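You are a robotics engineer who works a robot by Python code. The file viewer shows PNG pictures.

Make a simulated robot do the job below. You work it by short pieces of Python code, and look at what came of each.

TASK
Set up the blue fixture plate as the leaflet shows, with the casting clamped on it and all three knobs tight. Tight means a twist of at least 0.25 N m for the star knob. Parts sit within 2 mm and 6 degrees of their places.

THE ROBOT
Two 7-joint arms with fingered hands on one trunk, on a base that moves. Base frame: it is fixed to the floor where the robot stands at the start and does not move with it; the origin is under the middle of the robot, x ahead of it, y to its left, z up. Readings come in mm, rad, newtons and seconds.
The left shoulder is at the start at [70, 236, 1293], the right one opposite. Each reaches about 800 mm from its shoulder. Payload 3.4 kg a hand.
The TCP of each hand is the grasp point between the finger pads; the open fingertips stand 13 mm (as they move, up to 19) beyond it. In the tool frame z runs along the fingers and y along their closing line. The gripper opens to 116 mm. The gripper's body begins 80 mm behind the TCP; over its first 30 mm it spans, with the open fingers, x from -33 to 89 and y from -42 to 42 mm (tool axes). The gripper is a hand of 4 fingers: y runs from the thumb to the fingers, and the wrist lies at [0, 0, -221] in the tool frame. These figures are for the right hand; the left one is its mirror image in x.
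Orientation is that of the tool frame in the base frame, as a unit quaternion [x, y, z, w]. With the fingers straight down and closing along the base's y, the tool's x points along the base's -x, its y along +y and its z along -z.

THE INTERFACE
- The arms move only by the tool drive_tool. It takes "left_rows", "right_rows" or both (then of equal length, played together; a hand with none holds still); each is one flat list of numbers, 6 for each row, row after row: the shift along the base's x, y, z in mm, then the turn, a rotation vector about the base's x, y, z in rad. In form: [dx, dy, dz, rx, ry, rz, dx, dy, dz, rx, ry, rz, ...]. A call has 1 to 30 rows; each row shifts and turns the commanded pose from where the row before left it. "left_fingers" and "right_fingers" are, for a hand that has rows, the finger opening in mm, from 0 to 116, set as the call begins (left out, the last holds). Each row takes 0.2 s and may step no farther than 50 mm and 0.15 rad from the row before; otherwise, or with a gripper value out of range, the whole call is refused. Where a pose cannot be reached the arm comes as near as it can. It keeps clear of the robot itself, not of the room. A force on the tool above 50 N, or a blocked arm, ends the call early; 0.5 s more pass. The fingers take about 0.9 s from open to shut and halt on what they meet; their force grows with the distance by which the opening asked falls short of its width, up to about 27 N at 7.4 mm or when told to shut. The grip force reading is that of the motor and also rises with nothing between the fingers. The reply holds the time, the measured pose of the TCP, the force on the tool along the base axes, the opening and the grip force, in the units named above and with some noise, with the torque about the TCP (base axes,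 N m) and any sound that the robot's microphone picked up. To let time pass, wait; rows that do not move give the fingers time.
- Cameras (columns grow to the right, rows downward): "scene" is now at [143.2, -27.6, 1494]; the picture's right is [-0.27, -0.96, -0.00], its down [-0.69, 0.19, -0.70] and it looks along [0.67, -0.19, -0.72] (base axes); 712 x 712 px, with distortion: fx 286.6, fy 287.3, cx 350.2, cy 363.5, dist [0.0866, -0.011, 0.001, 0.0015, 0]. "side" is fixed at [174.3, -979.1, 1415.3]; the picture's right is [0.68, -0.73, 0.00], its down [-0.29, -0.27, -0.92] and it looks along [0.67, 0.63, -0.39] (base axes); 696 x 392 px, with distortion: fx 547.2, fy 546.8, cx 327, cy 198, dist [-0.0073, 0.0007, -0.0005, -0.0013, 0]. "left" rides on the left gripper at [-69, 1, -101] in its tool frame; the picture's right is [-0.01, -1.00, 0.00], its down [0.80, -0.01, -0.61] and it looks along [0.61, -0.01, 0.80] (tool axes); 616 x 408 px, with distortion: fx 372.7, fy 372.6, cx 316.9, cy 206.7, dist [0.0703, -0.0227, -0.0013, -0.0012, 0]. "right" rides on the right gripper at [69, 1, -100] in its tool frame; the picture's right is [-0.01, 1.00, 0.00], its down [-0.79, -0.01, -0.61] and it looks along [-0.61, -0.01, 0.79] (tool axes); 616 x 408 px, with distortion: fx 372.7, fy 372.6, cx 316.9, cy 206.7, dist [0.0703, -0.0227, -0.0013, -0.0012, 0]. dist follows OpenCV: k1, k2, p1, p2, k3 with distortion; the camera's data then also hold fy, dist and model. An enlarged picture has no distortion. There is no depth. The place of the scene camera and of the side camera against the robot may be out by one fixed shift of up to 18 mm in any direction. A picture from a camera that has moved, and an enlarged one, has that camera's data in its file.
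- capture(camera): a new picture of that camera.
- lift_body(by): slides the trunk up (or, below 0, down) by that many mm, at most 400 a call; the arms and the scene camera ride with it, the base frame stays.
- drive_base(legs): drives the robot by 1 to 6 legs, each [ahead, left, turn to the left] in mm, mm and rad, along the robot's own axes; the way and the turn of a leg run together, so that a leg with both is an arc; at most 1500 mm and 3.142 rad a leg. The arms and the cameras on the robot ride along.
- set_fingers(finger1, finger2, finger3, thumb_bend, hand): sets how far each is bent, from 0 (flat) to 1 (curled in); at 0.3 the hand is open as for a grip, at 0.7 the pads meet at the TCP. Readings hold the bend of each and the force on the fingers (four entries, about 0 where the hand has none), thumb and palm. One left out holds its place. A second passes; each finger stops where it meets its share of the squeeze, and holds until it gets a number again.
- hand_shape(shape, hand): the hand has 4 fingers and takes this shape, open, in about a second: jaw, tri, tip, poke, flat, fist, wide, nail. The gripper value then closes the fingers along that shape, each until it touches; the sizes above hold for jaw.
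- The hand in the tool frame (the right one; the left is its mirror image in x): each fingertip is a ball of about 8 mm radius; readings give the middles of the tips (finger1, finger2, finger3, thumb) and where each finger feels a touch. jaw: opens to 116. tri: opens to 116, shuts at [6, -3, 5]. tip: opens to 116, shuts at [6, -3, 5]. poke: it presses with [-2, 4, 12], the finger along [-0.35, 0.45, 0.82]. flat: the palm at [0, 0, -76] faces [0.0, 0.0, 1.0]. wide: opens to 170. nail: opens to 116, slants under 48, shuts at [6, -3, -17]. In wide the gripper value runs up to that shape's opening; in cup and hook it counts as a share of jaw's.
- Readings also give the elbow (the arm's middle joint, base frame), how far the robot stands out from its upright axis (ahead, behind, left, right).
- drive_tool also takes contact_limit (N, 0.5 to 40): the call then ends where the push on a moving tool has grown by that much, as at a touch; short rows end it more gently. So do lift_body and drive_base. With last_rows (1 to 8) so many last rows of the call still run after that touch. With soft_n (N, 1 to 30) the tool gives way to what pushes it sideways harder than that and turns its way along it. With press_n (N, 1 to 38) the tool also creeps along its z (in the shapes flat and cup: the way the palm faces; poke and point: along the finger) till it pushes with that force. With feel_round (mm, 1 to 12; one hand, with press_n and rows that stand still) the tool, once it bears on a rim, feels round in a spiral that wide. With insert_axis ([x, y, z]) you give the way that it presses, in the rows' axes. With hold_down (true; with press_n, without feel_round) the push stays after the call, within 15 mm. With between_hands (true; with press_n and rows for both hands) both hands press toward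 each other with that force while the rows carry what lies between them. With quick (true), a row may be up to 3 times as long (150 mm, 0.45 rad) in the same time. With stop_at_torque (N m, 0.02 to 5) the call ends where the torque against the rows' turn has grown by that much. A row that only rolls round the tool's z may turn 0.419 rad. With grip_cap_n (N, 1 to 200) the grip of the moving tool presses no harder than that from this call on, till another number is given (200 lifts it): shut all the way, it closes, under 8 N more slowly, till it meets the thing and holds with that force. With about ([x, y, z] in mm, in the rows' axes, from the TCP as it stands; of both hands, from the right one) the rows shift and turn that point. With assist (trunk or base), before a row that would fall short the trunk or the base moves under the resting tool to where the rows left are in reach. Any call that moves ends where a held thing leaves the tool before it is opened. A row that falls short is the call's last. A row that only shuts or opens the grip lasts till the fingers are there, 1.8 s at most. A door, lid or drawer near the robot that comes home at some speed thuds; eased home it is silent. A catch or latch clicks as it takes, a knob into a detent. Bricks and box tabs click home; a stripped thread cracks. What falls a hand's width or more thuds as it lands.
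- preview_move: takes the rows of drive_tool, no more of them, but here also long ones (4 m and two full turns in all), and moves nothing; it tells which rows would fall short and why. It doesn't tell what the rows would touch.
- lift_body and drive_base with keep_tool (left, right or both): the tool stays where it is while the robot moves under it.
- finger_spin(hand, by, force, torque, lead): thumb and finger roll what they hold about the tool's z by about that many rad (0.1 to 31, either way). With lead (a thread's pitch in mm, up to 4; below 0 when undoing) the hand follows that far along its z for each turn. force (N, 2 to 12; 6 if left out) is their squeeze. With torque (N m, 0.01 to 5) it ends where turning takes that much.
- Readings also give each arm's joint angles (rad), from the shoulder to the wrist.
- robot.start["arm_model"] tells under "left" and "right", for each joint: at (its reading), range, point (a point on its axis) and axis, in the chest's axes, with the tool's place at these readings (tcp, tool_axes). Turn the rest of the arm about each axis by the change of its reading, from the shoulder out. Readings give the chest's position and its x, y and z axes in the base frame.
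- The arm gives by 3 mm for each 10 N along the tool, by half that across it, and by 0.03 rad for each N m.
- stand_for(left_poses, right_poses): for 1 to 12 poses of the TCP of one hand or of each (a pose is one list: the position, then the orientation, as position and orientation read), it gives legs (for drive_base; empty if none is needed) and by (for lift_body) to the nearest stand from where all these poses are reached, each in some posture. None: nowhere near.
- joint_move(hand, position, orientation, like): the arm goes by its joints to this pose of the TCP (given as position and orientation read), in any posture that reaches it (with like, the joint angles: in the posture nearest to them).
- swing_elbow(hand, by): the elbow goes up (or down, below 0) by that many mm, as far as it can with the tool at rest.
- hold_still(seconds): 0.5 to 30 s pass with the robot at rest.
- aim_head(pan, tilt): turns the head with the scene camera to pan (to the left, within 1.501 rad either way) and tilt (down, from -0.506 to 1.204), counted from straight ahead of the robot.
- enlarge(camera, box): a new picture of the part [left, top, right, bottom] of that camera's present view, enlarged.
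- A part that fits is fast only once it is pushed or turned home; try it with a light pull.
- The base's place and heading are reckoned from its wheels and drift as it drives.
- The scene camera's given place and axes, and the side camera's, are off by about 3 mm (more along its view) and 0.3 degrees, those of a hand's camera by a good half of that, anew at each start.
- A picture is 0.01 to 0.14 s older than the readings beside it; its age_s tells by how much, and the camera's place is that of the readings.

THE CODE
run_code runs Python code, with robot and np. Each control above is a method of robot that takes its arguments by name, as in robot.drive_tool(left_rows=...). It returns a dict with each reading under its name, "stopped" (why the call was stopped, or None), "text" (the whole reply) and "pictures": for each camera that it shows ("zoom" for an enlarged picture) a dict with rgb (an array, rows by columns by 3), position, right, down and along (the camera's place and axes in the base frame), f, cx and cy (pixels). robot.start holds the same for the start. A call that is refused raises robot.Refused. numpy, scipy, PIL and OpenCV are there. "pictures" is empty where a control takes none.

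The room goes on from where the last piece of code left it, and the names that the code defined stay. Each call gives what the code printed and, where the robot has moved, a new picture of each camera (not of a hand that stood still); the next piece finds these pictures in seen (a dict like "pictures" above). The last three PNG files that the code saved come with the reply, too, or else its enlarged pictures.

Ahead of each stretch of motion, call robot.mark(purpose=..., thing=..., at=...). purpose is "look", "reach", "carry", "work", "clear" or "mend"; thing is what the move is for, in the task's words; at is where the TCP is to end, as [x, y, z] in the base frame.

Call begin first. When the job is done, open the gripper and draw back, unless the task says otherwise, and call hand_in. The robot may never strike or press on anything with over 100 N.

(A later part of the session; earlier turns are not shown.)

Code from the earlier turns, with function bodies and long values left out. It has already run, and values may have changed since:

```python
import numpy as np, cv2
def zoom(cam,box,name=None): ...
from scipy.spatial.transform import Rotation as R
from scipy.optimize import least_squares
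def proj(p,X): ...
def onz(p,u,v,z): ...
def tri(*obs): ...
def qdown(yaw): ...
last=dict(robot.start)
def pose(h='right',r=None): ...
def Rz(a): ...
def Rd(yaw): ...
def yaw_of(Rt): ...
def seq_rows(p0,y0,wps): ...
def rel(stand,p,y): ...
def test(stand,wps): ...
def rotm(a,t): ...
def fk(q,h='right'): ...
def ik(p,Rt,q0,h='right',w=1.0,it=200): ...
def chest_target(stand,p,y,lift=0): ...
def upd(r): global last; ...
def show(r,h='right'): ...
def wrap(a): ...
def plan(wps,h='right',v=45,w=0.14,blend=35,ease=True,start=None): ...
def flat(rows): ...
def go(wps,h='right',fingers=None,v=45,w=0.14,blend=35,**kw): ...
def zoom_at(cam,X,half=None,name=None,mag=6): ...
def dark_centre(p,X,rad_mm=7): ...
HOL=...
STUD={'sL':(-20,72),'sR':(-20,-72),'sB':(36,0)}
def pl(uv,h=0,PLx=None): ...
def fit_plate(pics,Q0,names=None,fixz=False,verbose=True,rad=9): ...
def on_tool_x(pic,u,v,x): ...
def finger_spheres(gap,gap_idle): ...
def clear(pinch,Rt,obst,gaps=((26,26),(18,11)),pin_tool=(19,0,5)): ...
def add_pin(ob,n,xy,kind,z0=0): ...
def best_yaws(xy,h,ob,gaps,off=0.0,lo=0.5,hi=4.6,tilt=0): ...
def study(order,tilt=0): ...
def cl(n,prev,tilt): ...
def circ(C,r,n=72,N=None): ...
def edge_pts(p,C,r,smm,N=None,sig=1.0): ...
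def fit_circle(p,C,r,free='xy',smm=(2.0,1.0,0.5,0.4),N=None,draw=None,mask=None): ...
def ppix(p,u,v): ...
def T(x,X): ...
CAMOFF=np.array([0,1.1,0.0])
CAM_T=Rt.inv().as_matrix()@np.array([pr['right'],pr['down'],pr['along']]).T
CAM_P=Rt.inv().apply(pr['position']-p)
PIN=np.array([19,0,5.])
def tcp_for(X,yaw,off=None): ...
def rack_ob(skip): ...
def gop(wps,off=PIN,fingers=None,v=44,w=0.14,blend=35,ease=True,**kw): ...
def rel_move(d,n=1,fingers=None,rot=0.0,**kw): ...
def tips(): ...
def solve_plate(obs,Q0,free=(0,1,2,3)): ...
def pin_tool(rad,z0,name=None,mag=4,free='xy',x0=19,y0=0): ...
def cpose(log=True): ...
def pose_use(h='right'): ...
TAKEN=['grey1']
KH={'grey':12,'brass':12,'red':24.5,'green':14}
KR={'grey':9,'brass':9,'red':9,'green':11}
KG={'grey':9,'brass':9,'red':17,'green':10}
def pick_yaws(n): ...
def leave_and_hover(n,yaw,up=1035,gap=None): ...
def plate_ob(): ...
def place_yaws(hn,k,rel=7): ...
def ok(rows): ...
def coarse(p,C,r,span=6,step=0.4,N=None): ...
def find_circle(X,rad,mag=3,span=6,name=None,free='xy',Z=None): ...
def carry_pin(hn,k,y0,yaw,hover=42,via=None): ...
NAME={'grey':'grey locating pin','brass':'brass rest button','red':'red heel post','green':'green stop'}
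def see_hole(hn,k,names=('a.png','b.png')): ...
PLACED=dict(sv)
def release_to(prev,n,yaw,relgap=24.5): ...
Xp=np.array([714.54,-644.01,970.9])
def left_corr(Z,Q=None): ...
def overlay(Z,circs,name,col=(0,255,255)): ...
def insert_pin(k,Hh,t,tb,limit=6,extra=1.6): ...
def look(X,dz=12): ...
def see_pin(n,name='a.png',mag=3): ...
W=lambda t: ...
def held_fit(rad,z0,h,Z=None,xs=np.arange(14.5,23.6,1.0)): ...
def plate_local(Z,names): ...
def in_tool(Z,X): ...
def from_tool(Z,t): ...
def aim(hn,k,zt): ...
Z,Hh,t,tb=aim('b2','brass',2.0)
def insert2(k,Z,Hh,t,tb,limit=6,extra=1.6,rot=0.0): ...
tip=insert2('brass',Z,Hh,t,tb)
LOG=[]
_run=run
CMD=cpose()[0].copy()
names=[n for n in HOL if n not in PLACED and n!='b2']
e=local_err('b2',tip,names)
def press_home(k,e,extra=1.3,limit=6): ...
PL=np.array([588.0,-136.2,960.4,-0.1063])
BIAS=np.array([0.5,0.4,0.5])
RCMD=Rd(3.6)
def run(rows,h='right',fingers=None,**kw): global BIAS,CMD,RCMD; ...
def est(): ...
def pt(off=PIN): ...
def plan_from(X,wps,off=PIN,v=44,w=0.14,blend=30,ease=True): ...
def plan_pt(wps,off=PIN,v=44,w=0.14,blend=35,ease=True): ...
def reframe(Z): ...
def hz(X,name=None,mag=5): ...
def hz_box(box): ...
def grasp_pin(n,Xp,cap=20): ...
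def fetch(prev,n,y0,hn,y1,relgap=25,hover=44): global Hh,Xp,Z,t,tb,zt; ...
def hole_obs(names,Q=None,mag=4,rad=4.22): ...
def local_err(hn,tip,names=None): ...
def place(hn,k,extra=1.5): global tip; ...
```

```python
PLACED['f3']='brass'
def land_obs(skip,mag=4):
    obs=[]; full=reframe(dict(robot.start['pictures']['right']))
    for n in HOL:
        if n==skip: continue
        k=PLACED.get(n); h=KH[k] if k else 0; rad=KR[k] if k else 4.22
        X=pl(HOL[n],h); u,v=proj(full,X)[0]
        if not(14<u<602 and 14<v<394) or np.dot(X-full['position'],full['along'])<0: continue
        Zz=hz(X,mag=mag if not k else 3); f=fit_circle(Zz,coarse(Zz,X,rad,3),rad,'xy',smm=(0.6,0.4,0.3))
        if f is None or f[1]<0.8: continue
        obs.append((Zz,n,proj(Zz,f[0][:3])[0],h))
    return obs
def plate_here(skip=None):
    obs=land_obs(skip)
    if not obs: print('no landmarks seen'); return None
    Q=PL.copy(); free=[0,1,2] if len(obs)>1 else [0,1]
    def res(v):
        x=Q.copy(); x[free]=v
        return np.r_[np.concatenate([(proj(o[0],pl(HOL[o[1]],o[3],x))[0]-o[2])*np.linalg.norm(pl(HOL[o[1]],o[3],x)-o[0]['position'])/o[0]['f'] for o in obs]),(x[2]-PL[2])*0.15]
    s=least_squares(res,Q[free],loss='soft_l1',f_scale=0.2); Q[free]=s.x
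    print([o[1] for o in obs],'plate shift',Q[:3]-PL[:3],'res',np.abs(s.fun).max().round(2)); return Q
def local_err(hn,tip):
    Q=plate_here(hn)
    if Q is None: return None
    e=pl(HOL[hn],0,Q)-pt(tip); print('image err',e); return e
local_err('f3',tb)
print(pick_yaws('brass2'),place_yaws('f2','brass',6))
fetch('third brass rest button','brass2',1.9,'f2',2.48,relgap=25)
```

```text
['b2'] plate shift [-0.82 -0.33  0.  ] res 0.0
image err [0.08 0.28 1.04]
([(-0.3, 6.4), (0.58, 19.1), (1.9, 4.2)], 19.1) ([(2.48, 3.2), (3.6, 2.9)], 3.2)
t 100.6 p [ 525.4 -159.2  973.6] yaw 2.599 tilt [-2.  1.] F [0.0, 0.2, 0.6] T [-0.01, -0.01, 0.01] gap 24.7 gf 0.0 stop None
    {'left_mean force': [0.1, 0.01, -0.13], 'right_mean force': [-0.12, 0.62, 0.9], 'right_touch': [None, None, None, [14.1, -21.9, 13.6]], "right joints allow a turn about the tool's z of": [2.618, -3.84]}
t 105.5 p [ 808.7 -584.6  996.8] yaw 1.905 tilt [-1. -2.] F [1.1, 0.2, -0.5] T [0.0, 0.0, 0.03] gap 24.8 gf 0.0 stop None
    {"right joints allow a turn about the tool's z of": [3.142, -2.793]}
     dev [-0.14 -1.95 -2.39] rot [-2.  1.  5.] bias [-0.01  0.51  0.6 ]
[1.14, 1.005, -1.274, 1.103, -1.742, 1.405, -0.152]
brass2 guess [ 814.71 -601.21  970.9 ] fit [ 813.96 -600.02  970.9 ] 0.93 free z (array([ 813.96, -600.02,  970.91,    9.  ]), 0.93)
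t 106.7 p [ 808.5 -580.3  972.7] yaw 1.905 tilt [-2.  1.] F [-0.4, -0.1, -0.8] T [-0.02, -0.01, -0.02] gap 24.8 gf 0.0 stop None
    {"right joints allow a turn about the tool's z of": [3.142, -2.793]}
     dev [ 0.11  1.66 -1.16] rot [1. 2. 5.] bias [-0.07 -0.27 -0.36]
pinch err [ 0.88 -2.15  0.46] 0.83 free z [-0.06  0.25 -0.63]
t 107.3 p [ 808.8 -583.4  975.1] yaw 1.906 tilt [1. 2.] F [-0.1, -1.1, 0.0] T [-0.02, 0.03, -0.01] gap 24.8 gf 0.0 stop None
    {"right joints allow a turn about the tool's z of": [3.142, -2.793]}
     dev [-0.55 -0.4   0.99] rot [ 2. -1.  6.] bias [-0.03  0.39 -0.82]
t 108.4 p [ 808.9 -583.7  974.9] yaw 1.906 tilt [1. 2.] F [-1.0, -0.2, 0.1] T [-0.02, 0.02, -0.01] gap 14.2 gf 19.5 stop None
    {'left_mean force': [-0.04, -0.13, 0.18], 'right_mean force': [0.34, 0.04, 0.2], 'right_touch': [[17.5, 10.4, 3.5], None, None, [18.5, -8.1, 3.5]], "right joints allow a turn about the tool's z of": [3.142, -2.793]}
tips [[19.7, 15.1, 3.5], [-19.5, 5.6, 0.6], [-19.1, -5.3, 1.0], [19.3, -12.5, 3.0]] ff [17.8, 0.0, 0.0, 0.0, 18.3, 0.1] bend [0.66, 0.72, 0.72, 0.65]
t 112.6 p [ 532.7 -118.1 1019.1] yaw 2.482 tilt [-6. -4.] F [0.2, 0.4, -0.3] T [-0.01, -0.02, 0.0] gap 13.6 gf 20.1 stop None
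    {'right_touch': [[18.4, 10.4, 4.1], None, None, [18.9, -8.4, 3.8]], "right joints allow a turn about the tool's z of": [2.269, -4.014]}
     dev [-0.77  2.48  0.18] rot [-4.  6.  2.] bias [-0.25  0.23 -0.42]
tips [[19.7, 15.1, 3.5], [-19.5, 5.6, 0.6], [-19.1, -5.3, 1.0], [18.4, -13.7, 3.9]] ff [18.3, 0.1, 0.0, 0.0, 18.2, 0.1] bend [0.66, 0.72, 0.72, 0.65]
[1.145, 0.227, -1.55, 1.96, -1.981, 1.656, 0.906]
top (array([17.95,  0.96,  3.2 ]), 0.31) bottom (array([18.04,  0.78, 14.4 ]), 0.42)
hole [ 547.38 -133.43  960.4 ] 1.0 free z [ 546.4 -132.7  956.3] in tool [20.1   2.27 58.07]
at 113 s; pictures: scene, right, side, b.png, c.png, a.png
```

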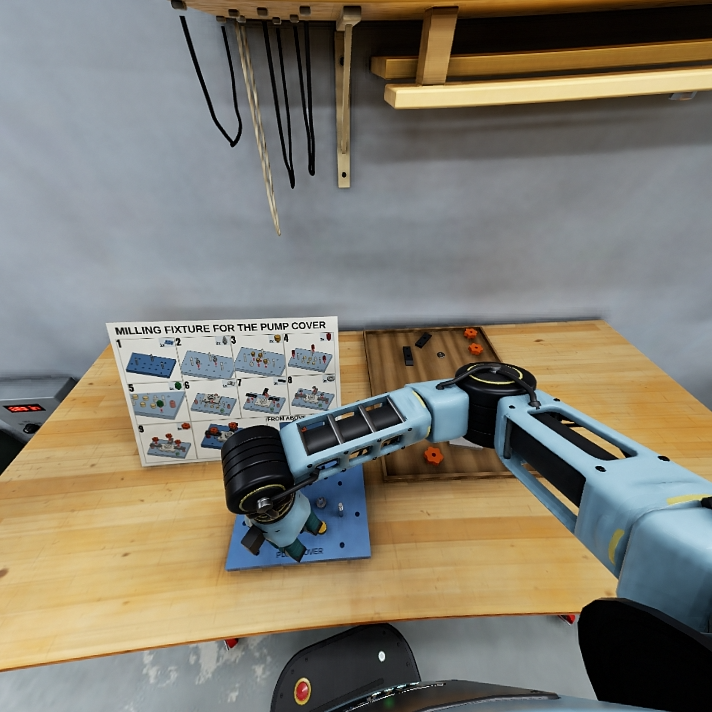

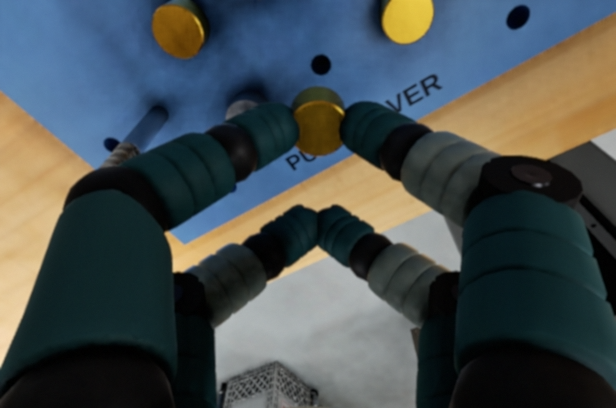

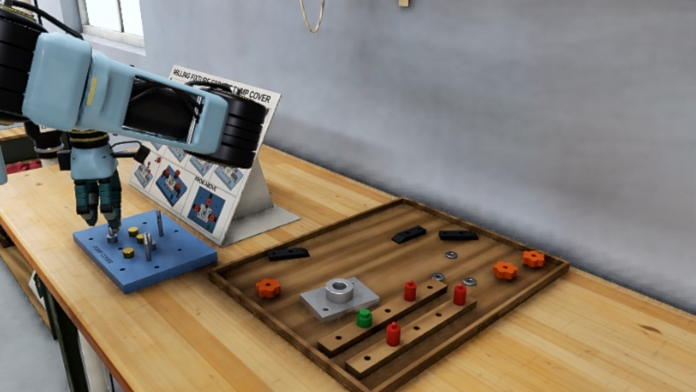

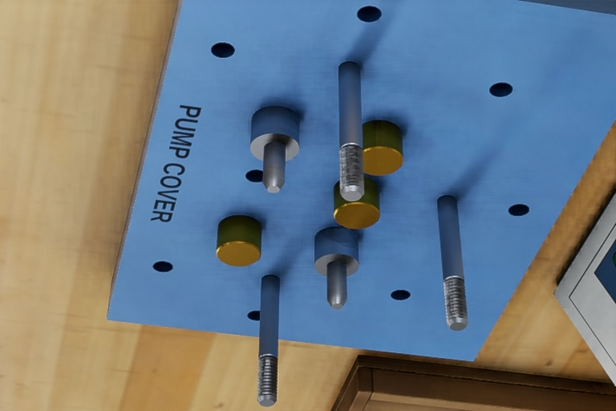

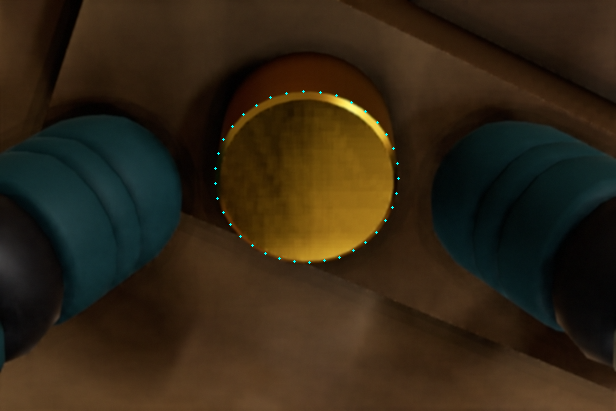

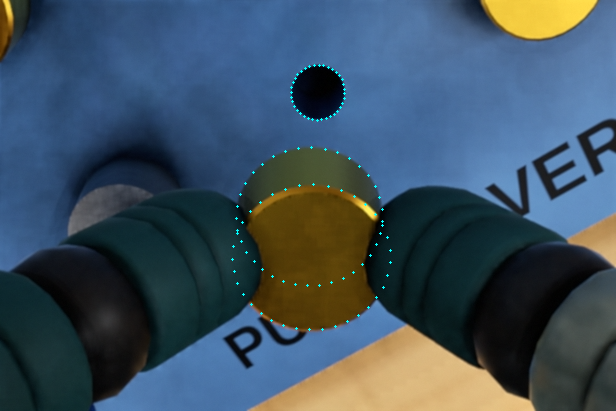

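```python
print(place('f2','brass'))
for n in ('red1','red2','red3'): print(n,pick_yaws(n))
for hn in ('hL','hB','hR'): print(hn,place_yaws(hn,'red'))
```

```text
t 115.0 p [ 534.6 -121.3  988.8] yaw 2.482 tilt [-6. -4.] F [-0.1, -0.1, 0.2] T [0.01, 0.01, 0.03] gap 13.5 gf 18.9 stop None
    {'right_touch': [[17.3, 8.2, 3.7], None, None, [18.2, -8.0, 4.0]], "right joints allow a turn about the tool's z of": [2.443, -4.014]}
     dev [0.94 0.22 0.14] rot [-4.  6.  2.] bias [-0.56  1.22 -0.35]
['f3', 'b1', 'hFL', 'hFR'] plate shift [-1.56 -1.48 -0.14] res 0.38
image err [-1.1  -0.09 -3.7 ]
t 116.6 p [ 534.2 -122.9  985.4] yaw 2.482 tilt [-4. -5.] F [-0.6, 0.5, 0.7] T [0.0, -0.02, -0.02] gap 13.7 gf 18.8 stop stopped in row 5 (right hand): the force on the tool changed by as much as was asked; the commanded pose now lies on the row's line, as far along as the tool got
    {'right_touch': [[18.4, 9.2, 2.7], None, None, [18.9, -9.4, 4.0]], "right joints allow a turn about the tool's z of": [2.443, -4.014], 'stopped in row 5 (right hand)': "the force on the tool changed by as much as was asked; the commanded pose now lies on the row's line, as far along as the tool got"}
tips [[19.8, 13.3, 2.8], [-19.5, 5.6, 0.6], [-19.1, -5.3, 1.0], [19.0, -14.7, 3.9]] ff [19.5, 0.0, 0.0, 0.1, 19.5, 0.0] bend [0.67, 0.72, 0.72, 0.65]
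['f3', 'b1', 'hFL', 'hFR'] plate shift [-0.8  -0.54  0.52] res 0.44
image err [-0.59  1.97 -9.37]
NOT SEATED?
False
red1 ([(0.34, 25.2), (1.3, 34.8), (1.98, 37.1), (2.66, 34.3), (3.1, 33.4), (3.98, 25.0), (4.78, 8.3)], 37.1)
red2 ([(-0.3, 13.4), (0.22, 14.8), (2.7, 14.9), (4.62, 37.4)], 37.4)
red3 ([(-0.3, 40.8), (0.86, 25.3), (2.18, 17.2), (3.46, 25.0), (4.78, 45.0)], 45.0)
hL ([(1.48, 21.0), (3.72, 5.1), (5.52, 5.3)], 21.0)
hB ([(0.4, 13.9), (2.12, 5.3), (3.92, 5.1), (6.08, 19.9)], 19.9)
hR ([(0.56, 5.5), (2.36, 5.3), (4.6, 21.2)], 21.2)
at 117 s; pictures: scene, right, side, b.png, c.png
```

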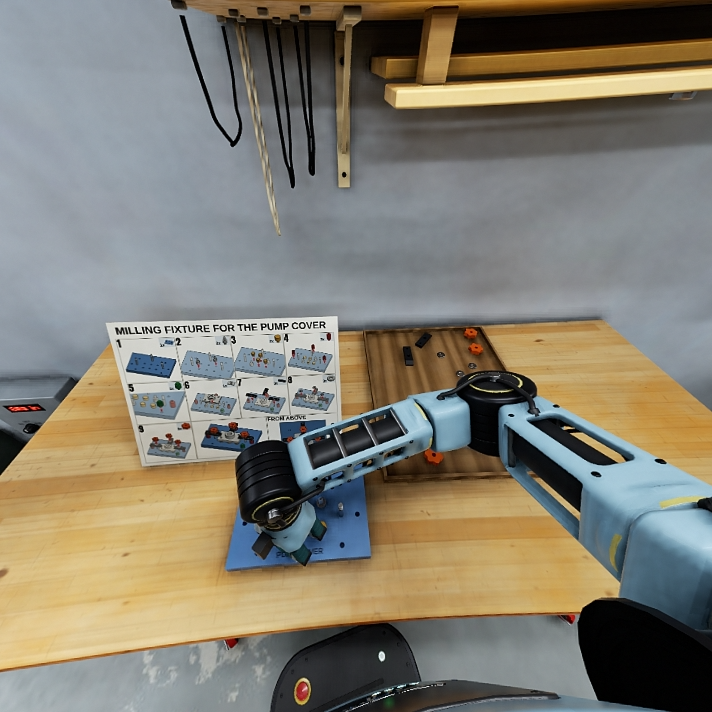

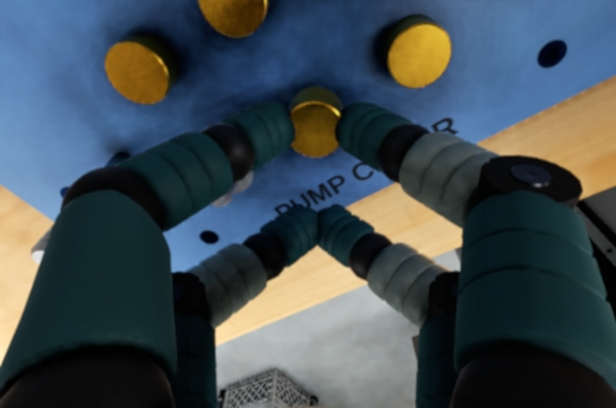

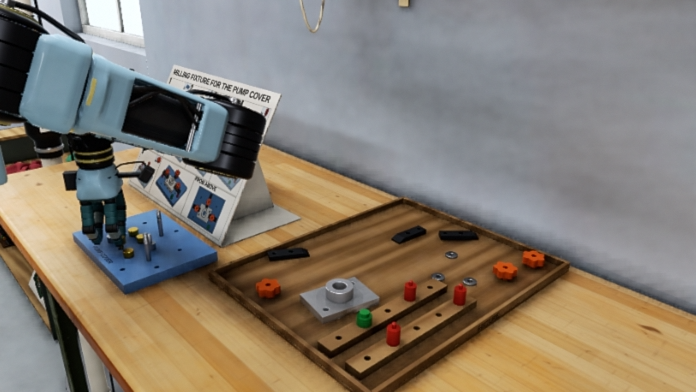

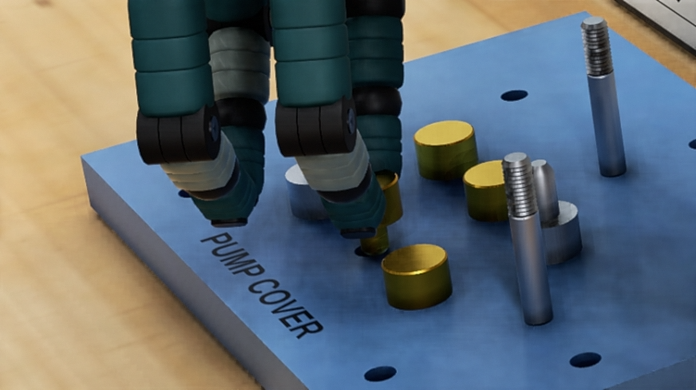

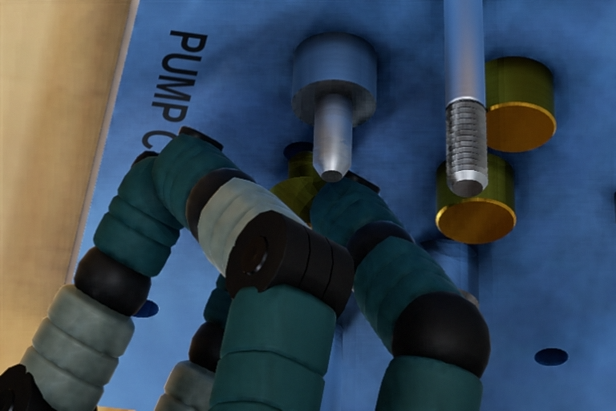

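```python
Z=hz_box([200,30,434,185]); t,tb=held_fit(9,2.8,11.2,Z); overlay(Z,[(from_tool(Z,t),9),(from_tool(Z,tb),9)],'a.png')
tip=tb+(tb-t)/11.2*10*np.array([0.7,0.7,1])
e=local_err('f2',tip)
```

```text
top (array([17.66, -0.14,  2.8 ]), 0.36) bottom (array([18.12,  0.15, 14.  ]), 0.42)
['f3', 'b1', 'hFL', 'hFR'] plate shift [-0.8  -0.54  0.52] res 0.44
image err [-1.16  1.85  0.23]
at 117 s; pictures: a.png
```

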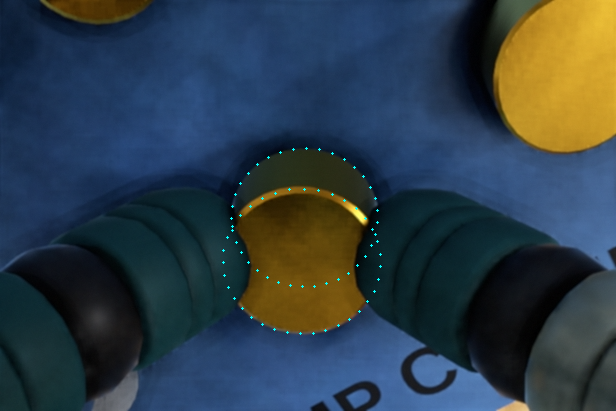

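```python
robot.mark(purpose='mend',thing='centre the fourth brass rest over its hole',at=[533,-121,985])
rel_move([e[0],e[1],0.4],2,contact_limit=4); e=local_err('f2',tip)
if np.abs(e[:2]).max()<1.0:
    r=press_home('brass',e,1.2); e2=local_err('f2',tb)
look(Hh)
```

```text
t 117.5 p [ 531.6 -119.5  984.9] yaw 2.482 tilt [-6. -4.] F [0.4, -0.3, -0.5] T [-0.02, -0.02, -0.01] gap 13.8 gf 19.7 stop None
    {'right_touch': [[17.8, 9.0, 3.3], None, None, [18.6, -8.9, 3.7]], "right joints allow a turn about the tool's z of": [2.443, -4.014]}
     dev [-1.12  0.4  -0.68] rot [-4.  6.  0.] bias [0. 0. 0.]
['f3', 'b1', 'hFL', 'hFR'] plate shift [-0.83 -0.27  1.22] res 0.41
image err [0.42 0.11 0.81]
t 119.1 p [ 531.8 -120.2  973.8] yaw 2.482 tilt [-6. -4.] F [0.9, 0.0, 0.1] T [0.0, -0.01, 0.01] gap 13.8 gf 20.2 stop None
    {'right_touch': [[18.4, 9.1, 2.9], None, None, [19.0, -9.2, 4.7]], "right joints allow a turn about the tool's z of": [2.618, -4.014]}
     dev [-1.09  0.06 -0.13] rot [-4.  6.  0.] bias [-0.45  0.16 -0.27]
tips [[19.8, 13.3, 2.8], [-19.5, 5.6, 0.6], [-19.1, -5.3, 1.0], [19.0, -14.7, 3.9]] ff [19.9, 0.0, 0.0, 0.0, 20.3, 0.1] bend [0.67, 0.72, 0.72, 0.65]
['f3', 'b1', 'hFL', 'hFR'] plate shift [-0.66 -0.49 -0.16] res 0.44
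image err [ 0.72 -0.56 -0.13]
at 119 s; pictures: scene, right, side, b.png, c.png
```

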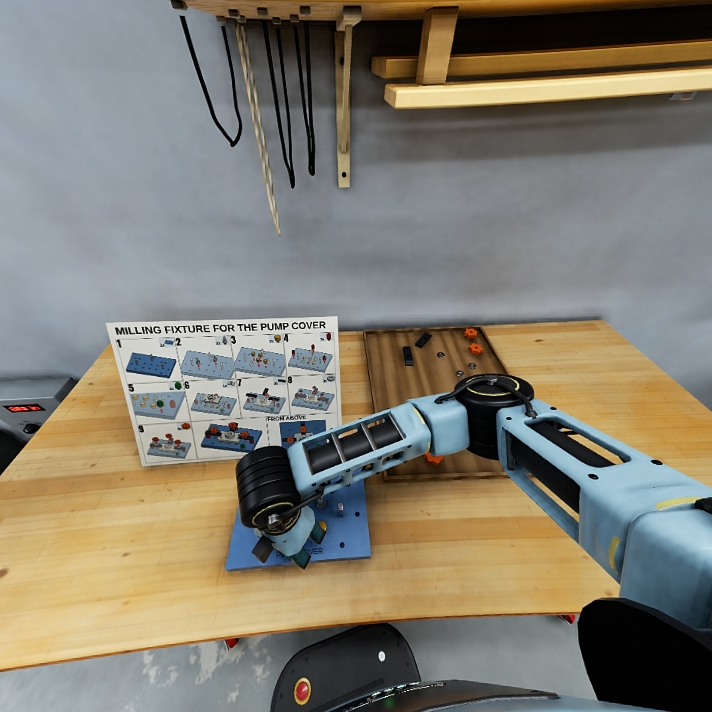

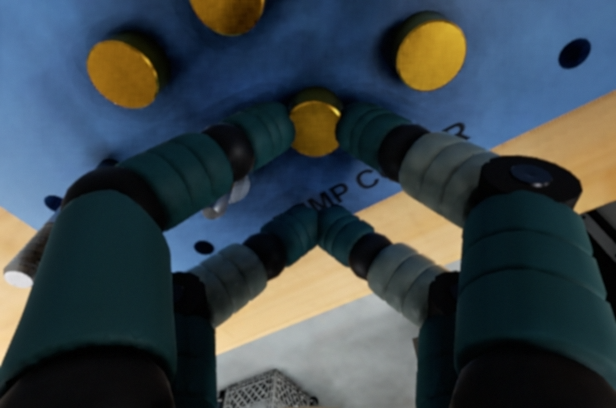

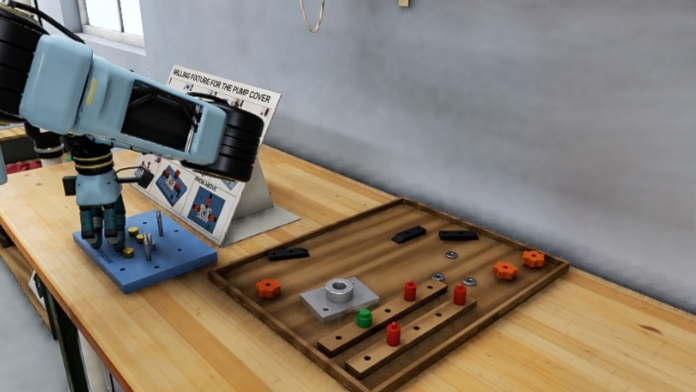

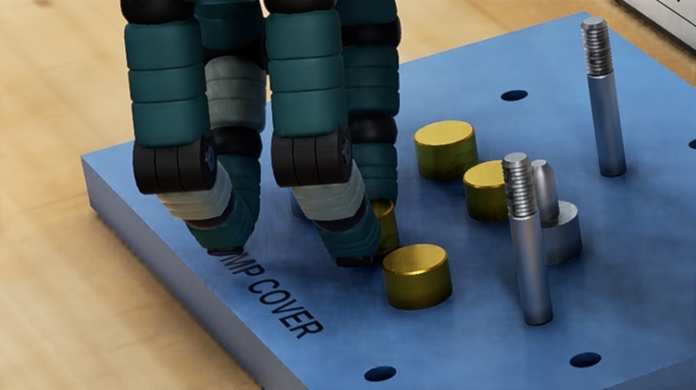

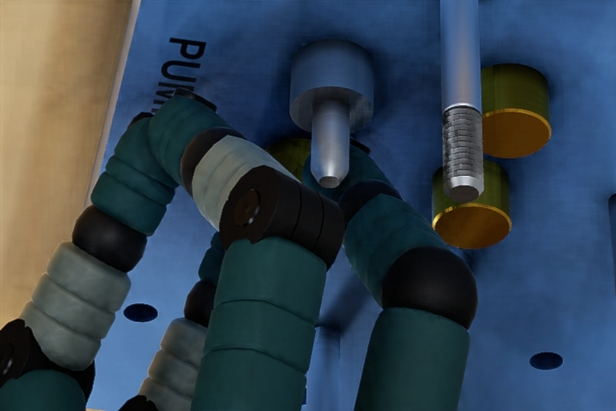

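```python
PLACED['f2']='brass'; KG['red']=15; KH['red']=24
PL=PL+[-0.6,-0.4,0,0]
print(place_yaws('hL','red'),place_yaws('hB','red'),place_yaws('hR','red'))
def aim(hn,k,zt):
    Z=hz_box([190,20,444,188])
    C,q,_,_=find_circle(pl(HOL[hn]),4.22,span=4,Z=Z)
    t,tb=held_fit(KR[k],zt,KH[k],Z)
    print('hole',C,q,'in tool',in_tool(Z,C))
    overlay(Z,[(from_tool(Z,t),KR[k]),(from_tool(Z,tb),KR[k]),(C,4.22)],'a.png')
    return Z,C,t,tb
fetch('fourth brass rest button','red1',1.9,'hL',1.48,relgap=24.5)
```

```text
([(1.48, 21.0), (3.72, 5.1), (5.52, 5.3)], 21.0) ([(0.4, 13.9), (2.12, 5.3), (3.92, 5.1), (6.08, 19.9)], 19.9) ([(0.56, 5.5), (2.36, 5.3), (4.6, 21.2)], 21.2)
t 120.5 p [ 531.5 -119.9  973.4] yaw 2.482 tilt [-6. -4.] F [0.6, -0.7, -0.1] T [-0.02, -0.01, -0.01] gap 24.3 gf 0.0 stop None
    {'left_mean force': [-0.15, -0.11, 0.05], 'right_mean force': [0.29, 0.11, -0.05], "right joints allow a turn about the tool's z of": [2.618, -4.014]}
t 125.6 p [ 762.3 -580.4 1003.7] yaw 1.902 tilt [-4.  1.] F [-0.4, -0.2, -0.1] T [0.01, -0.02, -0.02] gap 24.9 gf 0.2 stop None
    {"right joints allow a turn about the tool's z of": [2.967, -2.967]}
     dev [ 0.86 -1.71 -1.43] rot [1. 4. 2.] bias [-0.89  0.18 -0.33]
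[1.072, 1.192, -1.26, 1.41, -1.723, 1.389, -0.021]
red1 guess [ 767.62 -596.78  983.7 ] fit [ 766.42 -595.59  983.7 ] 1.0 free z (array([ 766.41, -595.56,  983.62,    9.  ]), 1.0)
t 126.8 p [ 759.6 -577.6  979.4] yaw 1.902 tilt [-4.  1.] F [-0.1, -0.5, 0.3] T [0.01, -0.02, 0.01] gap 24.9 gf 0.1 stop None
    {"right joints allow a turn about the tool's z of": [2.967, -2.967]}
     dev [-0.42  0.12  0.03] rot [1. 4. 2.] bias [-0.54 -0.5  -0.9 ]
pinch err [ 0.7  -1.   -0.01] 0.99 free z [-0.13  0.36 -0.79]
t 127.5 p [ 759.6 -578.   979.7] yaw 1.902 tilt [-4.  1.] F [0.1, -0.2, 0.0] T [0.0, 0.0, -0.03] gap 24.9 gf 0.0 stop None
    {"right joints allow a turn about the tool's z of": [2.967, -2.967]}
     dev [-0.99  0.67  0.27] rot [1. 4. 2.] bias [-0.71 -0.45 -0.89]
t 128.9 p [ 760.1 -577.9  980.4] yaw 1.902 tilt [-4.  1.] F [0.5, 0.2, -0.3] T [0.03, -0.01, 0.03] gap 13.2 gf 19.7 stop None
    {'left_mean force': [0.1, -0.07, -0.01], 'right_mean force': [0.32, -0.01, 0.05], 'right_touch': [[20.0, 10.3, 3.8], None, None, [18.8, -7.5, 3.6]], "right joints allow a turn about the tool's z of": [2.967, -2.967]}
tips [[18.4, 15.2, 4.7], [-19.4, 4.7, 1.2], [-18.8, -5.7, 0.9], [18.6, -12.7, 3.6]] ff [17.0, 0.0, 0.1, 0.2, 17.4, 0.1] bend [0.66, 0.72, 0.72, 0.65]
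t 133.7 p [ 577.3  -10.8 1026.1] yaw 1.485 tilt [-1.  1.] F [-0.1, -0.1, -0.1] T [0.01, -0.01, -0.01] gap 12.7 gf 18.1 stop None
    {'right_touch': [[19.8, 8.7, 4.4], None, None, [18.6, -8.3, 3.7]], "right joints allow a turn about the tool's z of": [1.396, -4.712]}
     dev [-2.51  3.59  1.87] rot [1. 1. 5.] bias [-1.1  -0.19 -0.78]
tips [[19.4, 14.7, 4.1], [-19.4, 4.7, 1.2], [-18.8, -5.7, 0.9], [19.4, -13.3, 3.6]] ff [15.8, 0.0, 0.1, 0.0, 16.0, 0.1] bend [0.66, 0.72, 0.72, 0.65]
[1.187, -0.147, -1.499, 1.403, -1.967, 1.625, 1.717]
top (array([20.21,  0.66, -3.89]), 0.4) bottom (array([19.83,  0.13, 20.11]), 0.38)
hole [577.84 -34.66 960.4 ] 1.0 in tool [21.98 -0.78 64.75]
at 134 s; pictures: scene, right, side, b.png, c.png, a.png
```

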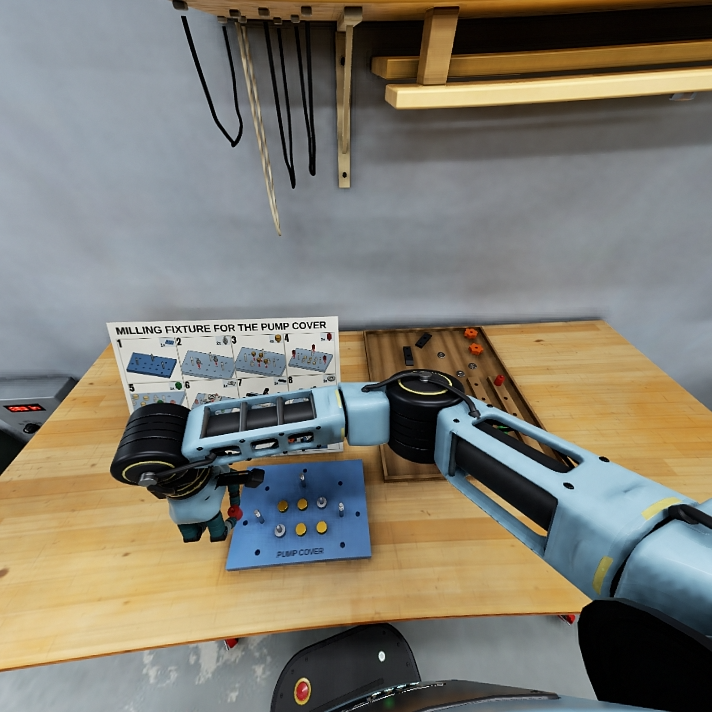

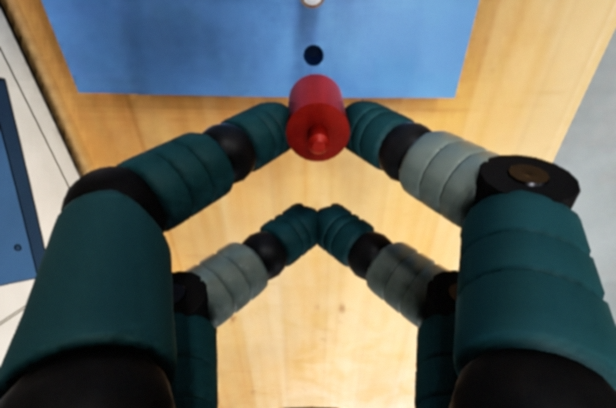

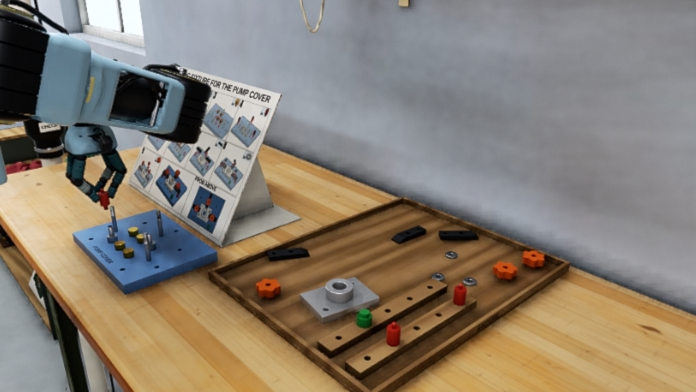

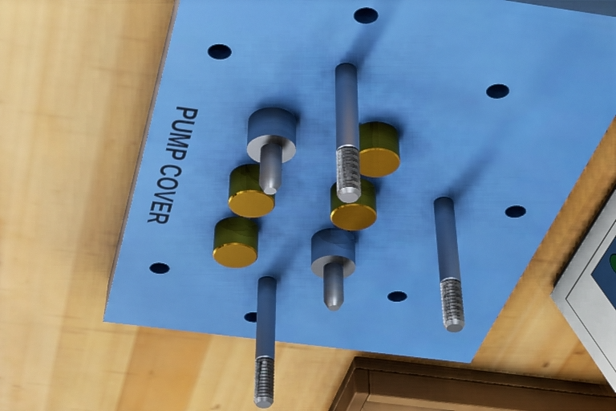

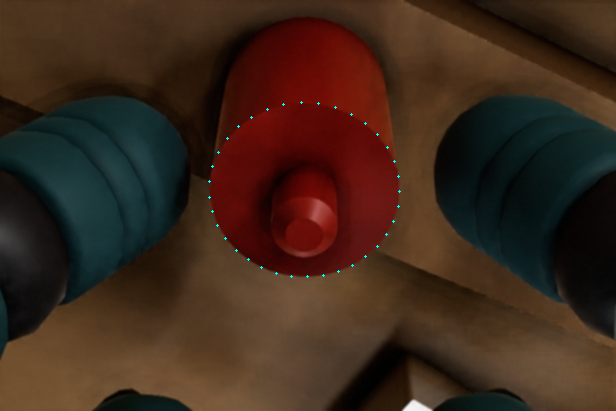

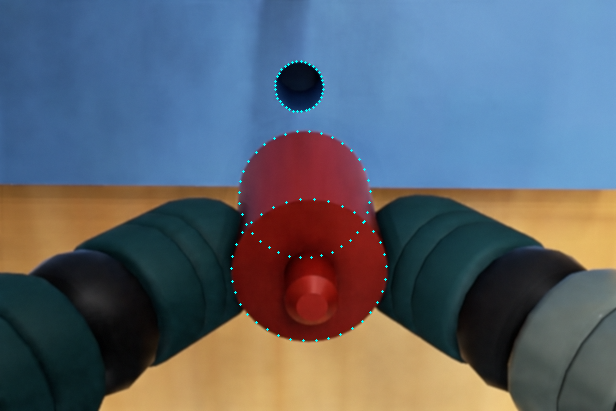

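```python
print('PL hole',pl(HOL['hL']),'measured pose',(pose()[0]+cpose()[0])/2,'est',est()[0],'CMD',CMD)
Hm=Hh+((pose()[0]+cpose()[0])/2-est()[0]); print('hole by measured pose',Hm)
tip=tb+(tb-t)/24*10
BIAS=np.array([-0.6,0.3,-0.2])
Ht=(pl(HOL['hL'])+Hm)/2; Ht[2]=PL[2]
d=Ht+[0,0,4]-pt(tip); n=6
r=run([np.r_[np.r_[d[:2],0]/2*(i<2)+[0,0,d[2]/n],0,0,0] for i in range(n)],contact_limit=4)
Z=hz(pl(STUD['sL'],51),mag=4); overlay(Z,[(pl(STUD['sL'],51),2.8)],'a.png')
look(Ht,5)
```

```text
PL hole [578.34 -33.05 960.4 ] measured pose [ 577.55  -10.54 1026.27] est [ 579.05  -12.7  1025.15] CMD [ 581.16  -13.95 1025.18]
hole by measured pose [576.33 -32.51 961.52]
t 136.0 p [578.2 -13.  993.2] yaw 1.482 tilt [-1.  4.] F [-1.2, 0.0, -0.3] T [0.0, 0.02, 0.01] gap 12.7 gf 17.4 stop None
    {'right_touch': [[20.0, 10.1, 4.2], None, None, [18.4, -7.4, 4.4]], "right joints allow a turn about the tool's z of": [1.396, -4.712]}
     dev [-1.29  0.22 -1.05] rot [4. 1. 2.] bias [-0.6  0.3 -0.2]
at 136 s; pictures: scene, right, side, a.png, b.png, c.png
```

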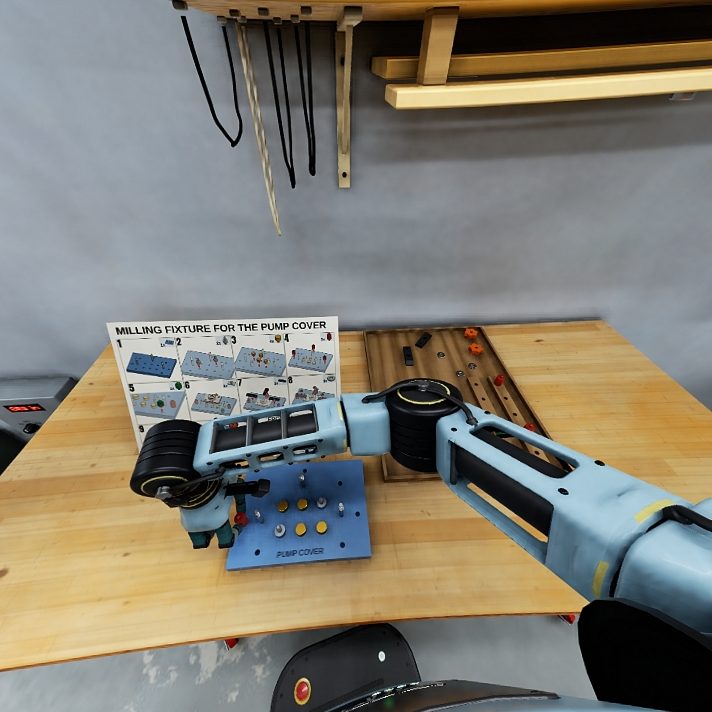

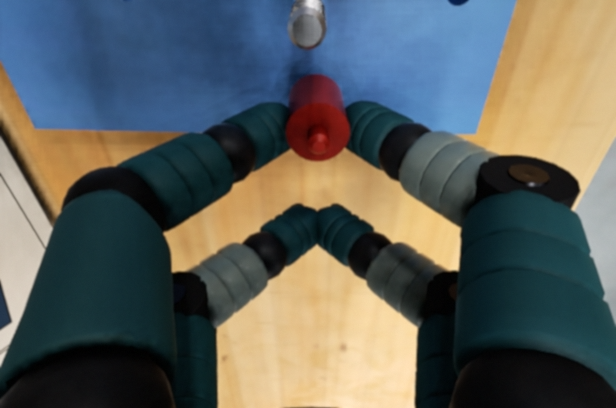

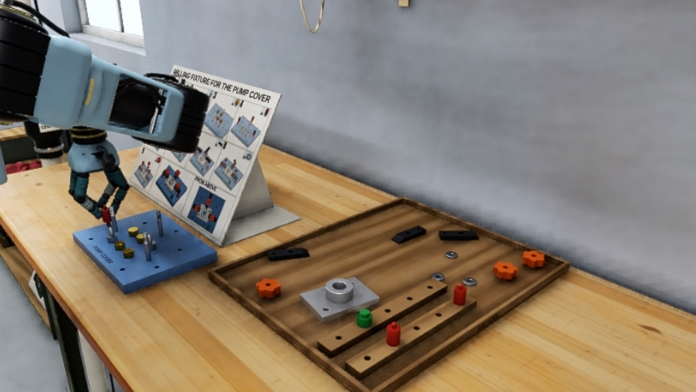

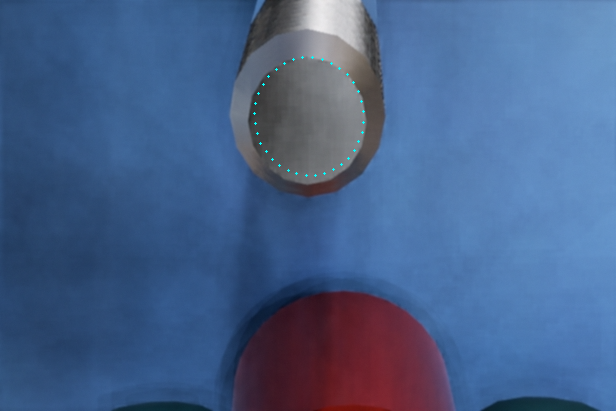

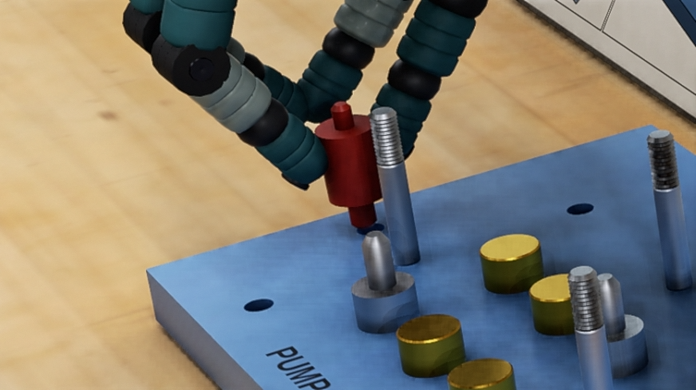

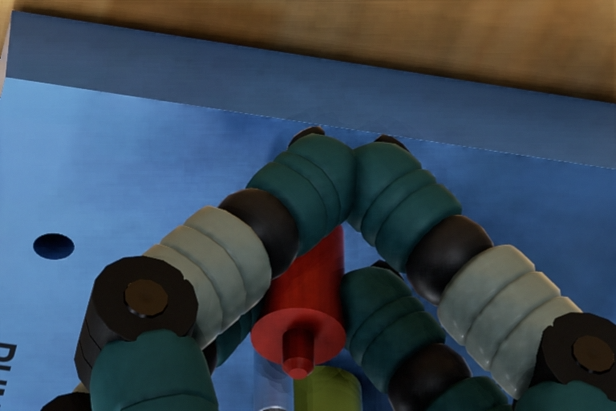

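```python
def land_obs(skip,mag=4):
    obs=[]; full=reframe(dict(robot.start['pictures']['right']))
    items=[(n,HOL[n],(KH[PLACED[n]] if n in PLACED else 0),(KR[PLACED[n]] if n in PLACED else 4.22)) for n in HOL if n!=skip and n not in HIDDEN]+[(n,STUD[n],SH,3.0) for n in STUD if n not in HIDDEN]
    for n,uv,h,rad in items+EXTRA:
        X=pl(uv,h); u,v=proj(full,X)[0]
        if not(12<u<604 and 12<v<396) or np.dot(X-full['position'],full['along'])<0: continue
        Zz=hz(X,mag=mag if rad<6 else 3); f=fit_circle(Zz,coarse(Zz,X,rad,3),rad,'xy',smm=(0.5,0.35,0.3))
        if f is None or f[1]<0.8: continue
        obs.append((Zz,n,proj(Zz,f[0][:3])[0],h,uv))
    return obs
HIDDEN=set(); EXTRA=[]; SH=51.0
def plate_here(skip=None):
    obs=land_obs(skip)
    if not obs: print('no landmarks seen'); return None
    Q=PL.copy(); free=[0,1,2] if len(obs)>1 else [0,1]
    def res(v):
        x=Q.copy(); x[free]=v
        return np.r_[np.concatenate([(proj(o[0],pl(o[4],o[3],x))[0]-o[2])*np.linalg.norm(pl(o[4],o[3],x)-o[0]['position'])/o[0]['f'] for o in obs]),(x[2]-PL[2])*0.15]
    s=least_squares(res,Q[free],loss='soft_l1',f_scale=0.2); Q[free]=s.x
    print([o[1] for o in obs],'plate shift',Q[:3]-PL[:3],'res',np.abs(s.fun).max().round(2)); return Q
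def finish_pin(hn,k,extra=1.5):
    e=local_err(hn,tip)
    if e is None or np.abs(e[:2]).max()>4: print('unsure'); return False
    if np.abs(e[:2]).max()>0.7:
        rel_move([e[0],e[1],max(e[2]+2,-2)],2,contact_limit=4); e=local_err(hn,tip)
    r=press_home(k,e,extra); e2=local_err(hn,tb); look(pl(HOL[hn]))
    if e2 is None: e2=pl(HOL[hn])-pt(tb); print('by pose',e2)
    if e2[2]>-1.2: PLACED[hn]=k; return True
    print('NOT SEATED?'); return False
print(finish_pin('hL','red'))
```

```text
['sL'] plate shift [0.12 0.2  0.  ] res 0.0
image err [ 1.64 -0.16 -3.58]
t 136.9 p [579.3 -12.4 992.2] yaw 1.482 tilt [-1.  1.] F [0.0, 0.0, 0.1] T [0.0, 0.0, 0.01] gap 12.6 gf 18.0 stop None
    {'right_touch': [[20.1, 9.1, 3.7], None, None, [19.1, -9.4, 3.7]], "right joints allow a turn about the tool's z of": [1.396, -4.712]}
     dev [-1.11  1.   -0.63] rot [1. 1. 2.] bias [-1.12  0.39 -0.62]
['sL'] plate shift [-0.36  0.87  0.  ] res 0.0
image err [-0.04  0.27 -1.75]
t 138.5 p [579.7 -13.5 981.7] yaw 1.485 tilt [-1.  4.] F [0.5, 1.3, 1.2] T [-0.02, -0.05, 0.01] gap 12.1 gf 14.7 stop None
    {'right_touch': [[20.2, 10.0, 3.8], None, None, [18.6, -9.2, 4.0]], "right joints allow a turn about the tool's z of": [1.396, -4.712]}
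     dev [-0.25 -0.82  2.02] rot [4. 1. 5.] bias [-1.56  0.79 -0.87]
tips [[19.4, 14.7, 4.1], [-19.4, 4.7, 1.2], [-19.0, -5.6, 2.2], [19.1, -13.3, 4.2]] ff [14.1, 0.0, 0.0, 0.0, 14.6, 0.1] bend [0.67, 0.72, 0.72, 0.65]
['sL'] plate shift [-0.46  0.69  0.  ] res 0.0
image err [0.24 0.29 0.69]
True
at 138 s; pictures: scene, right, side, b.png, c.png
```

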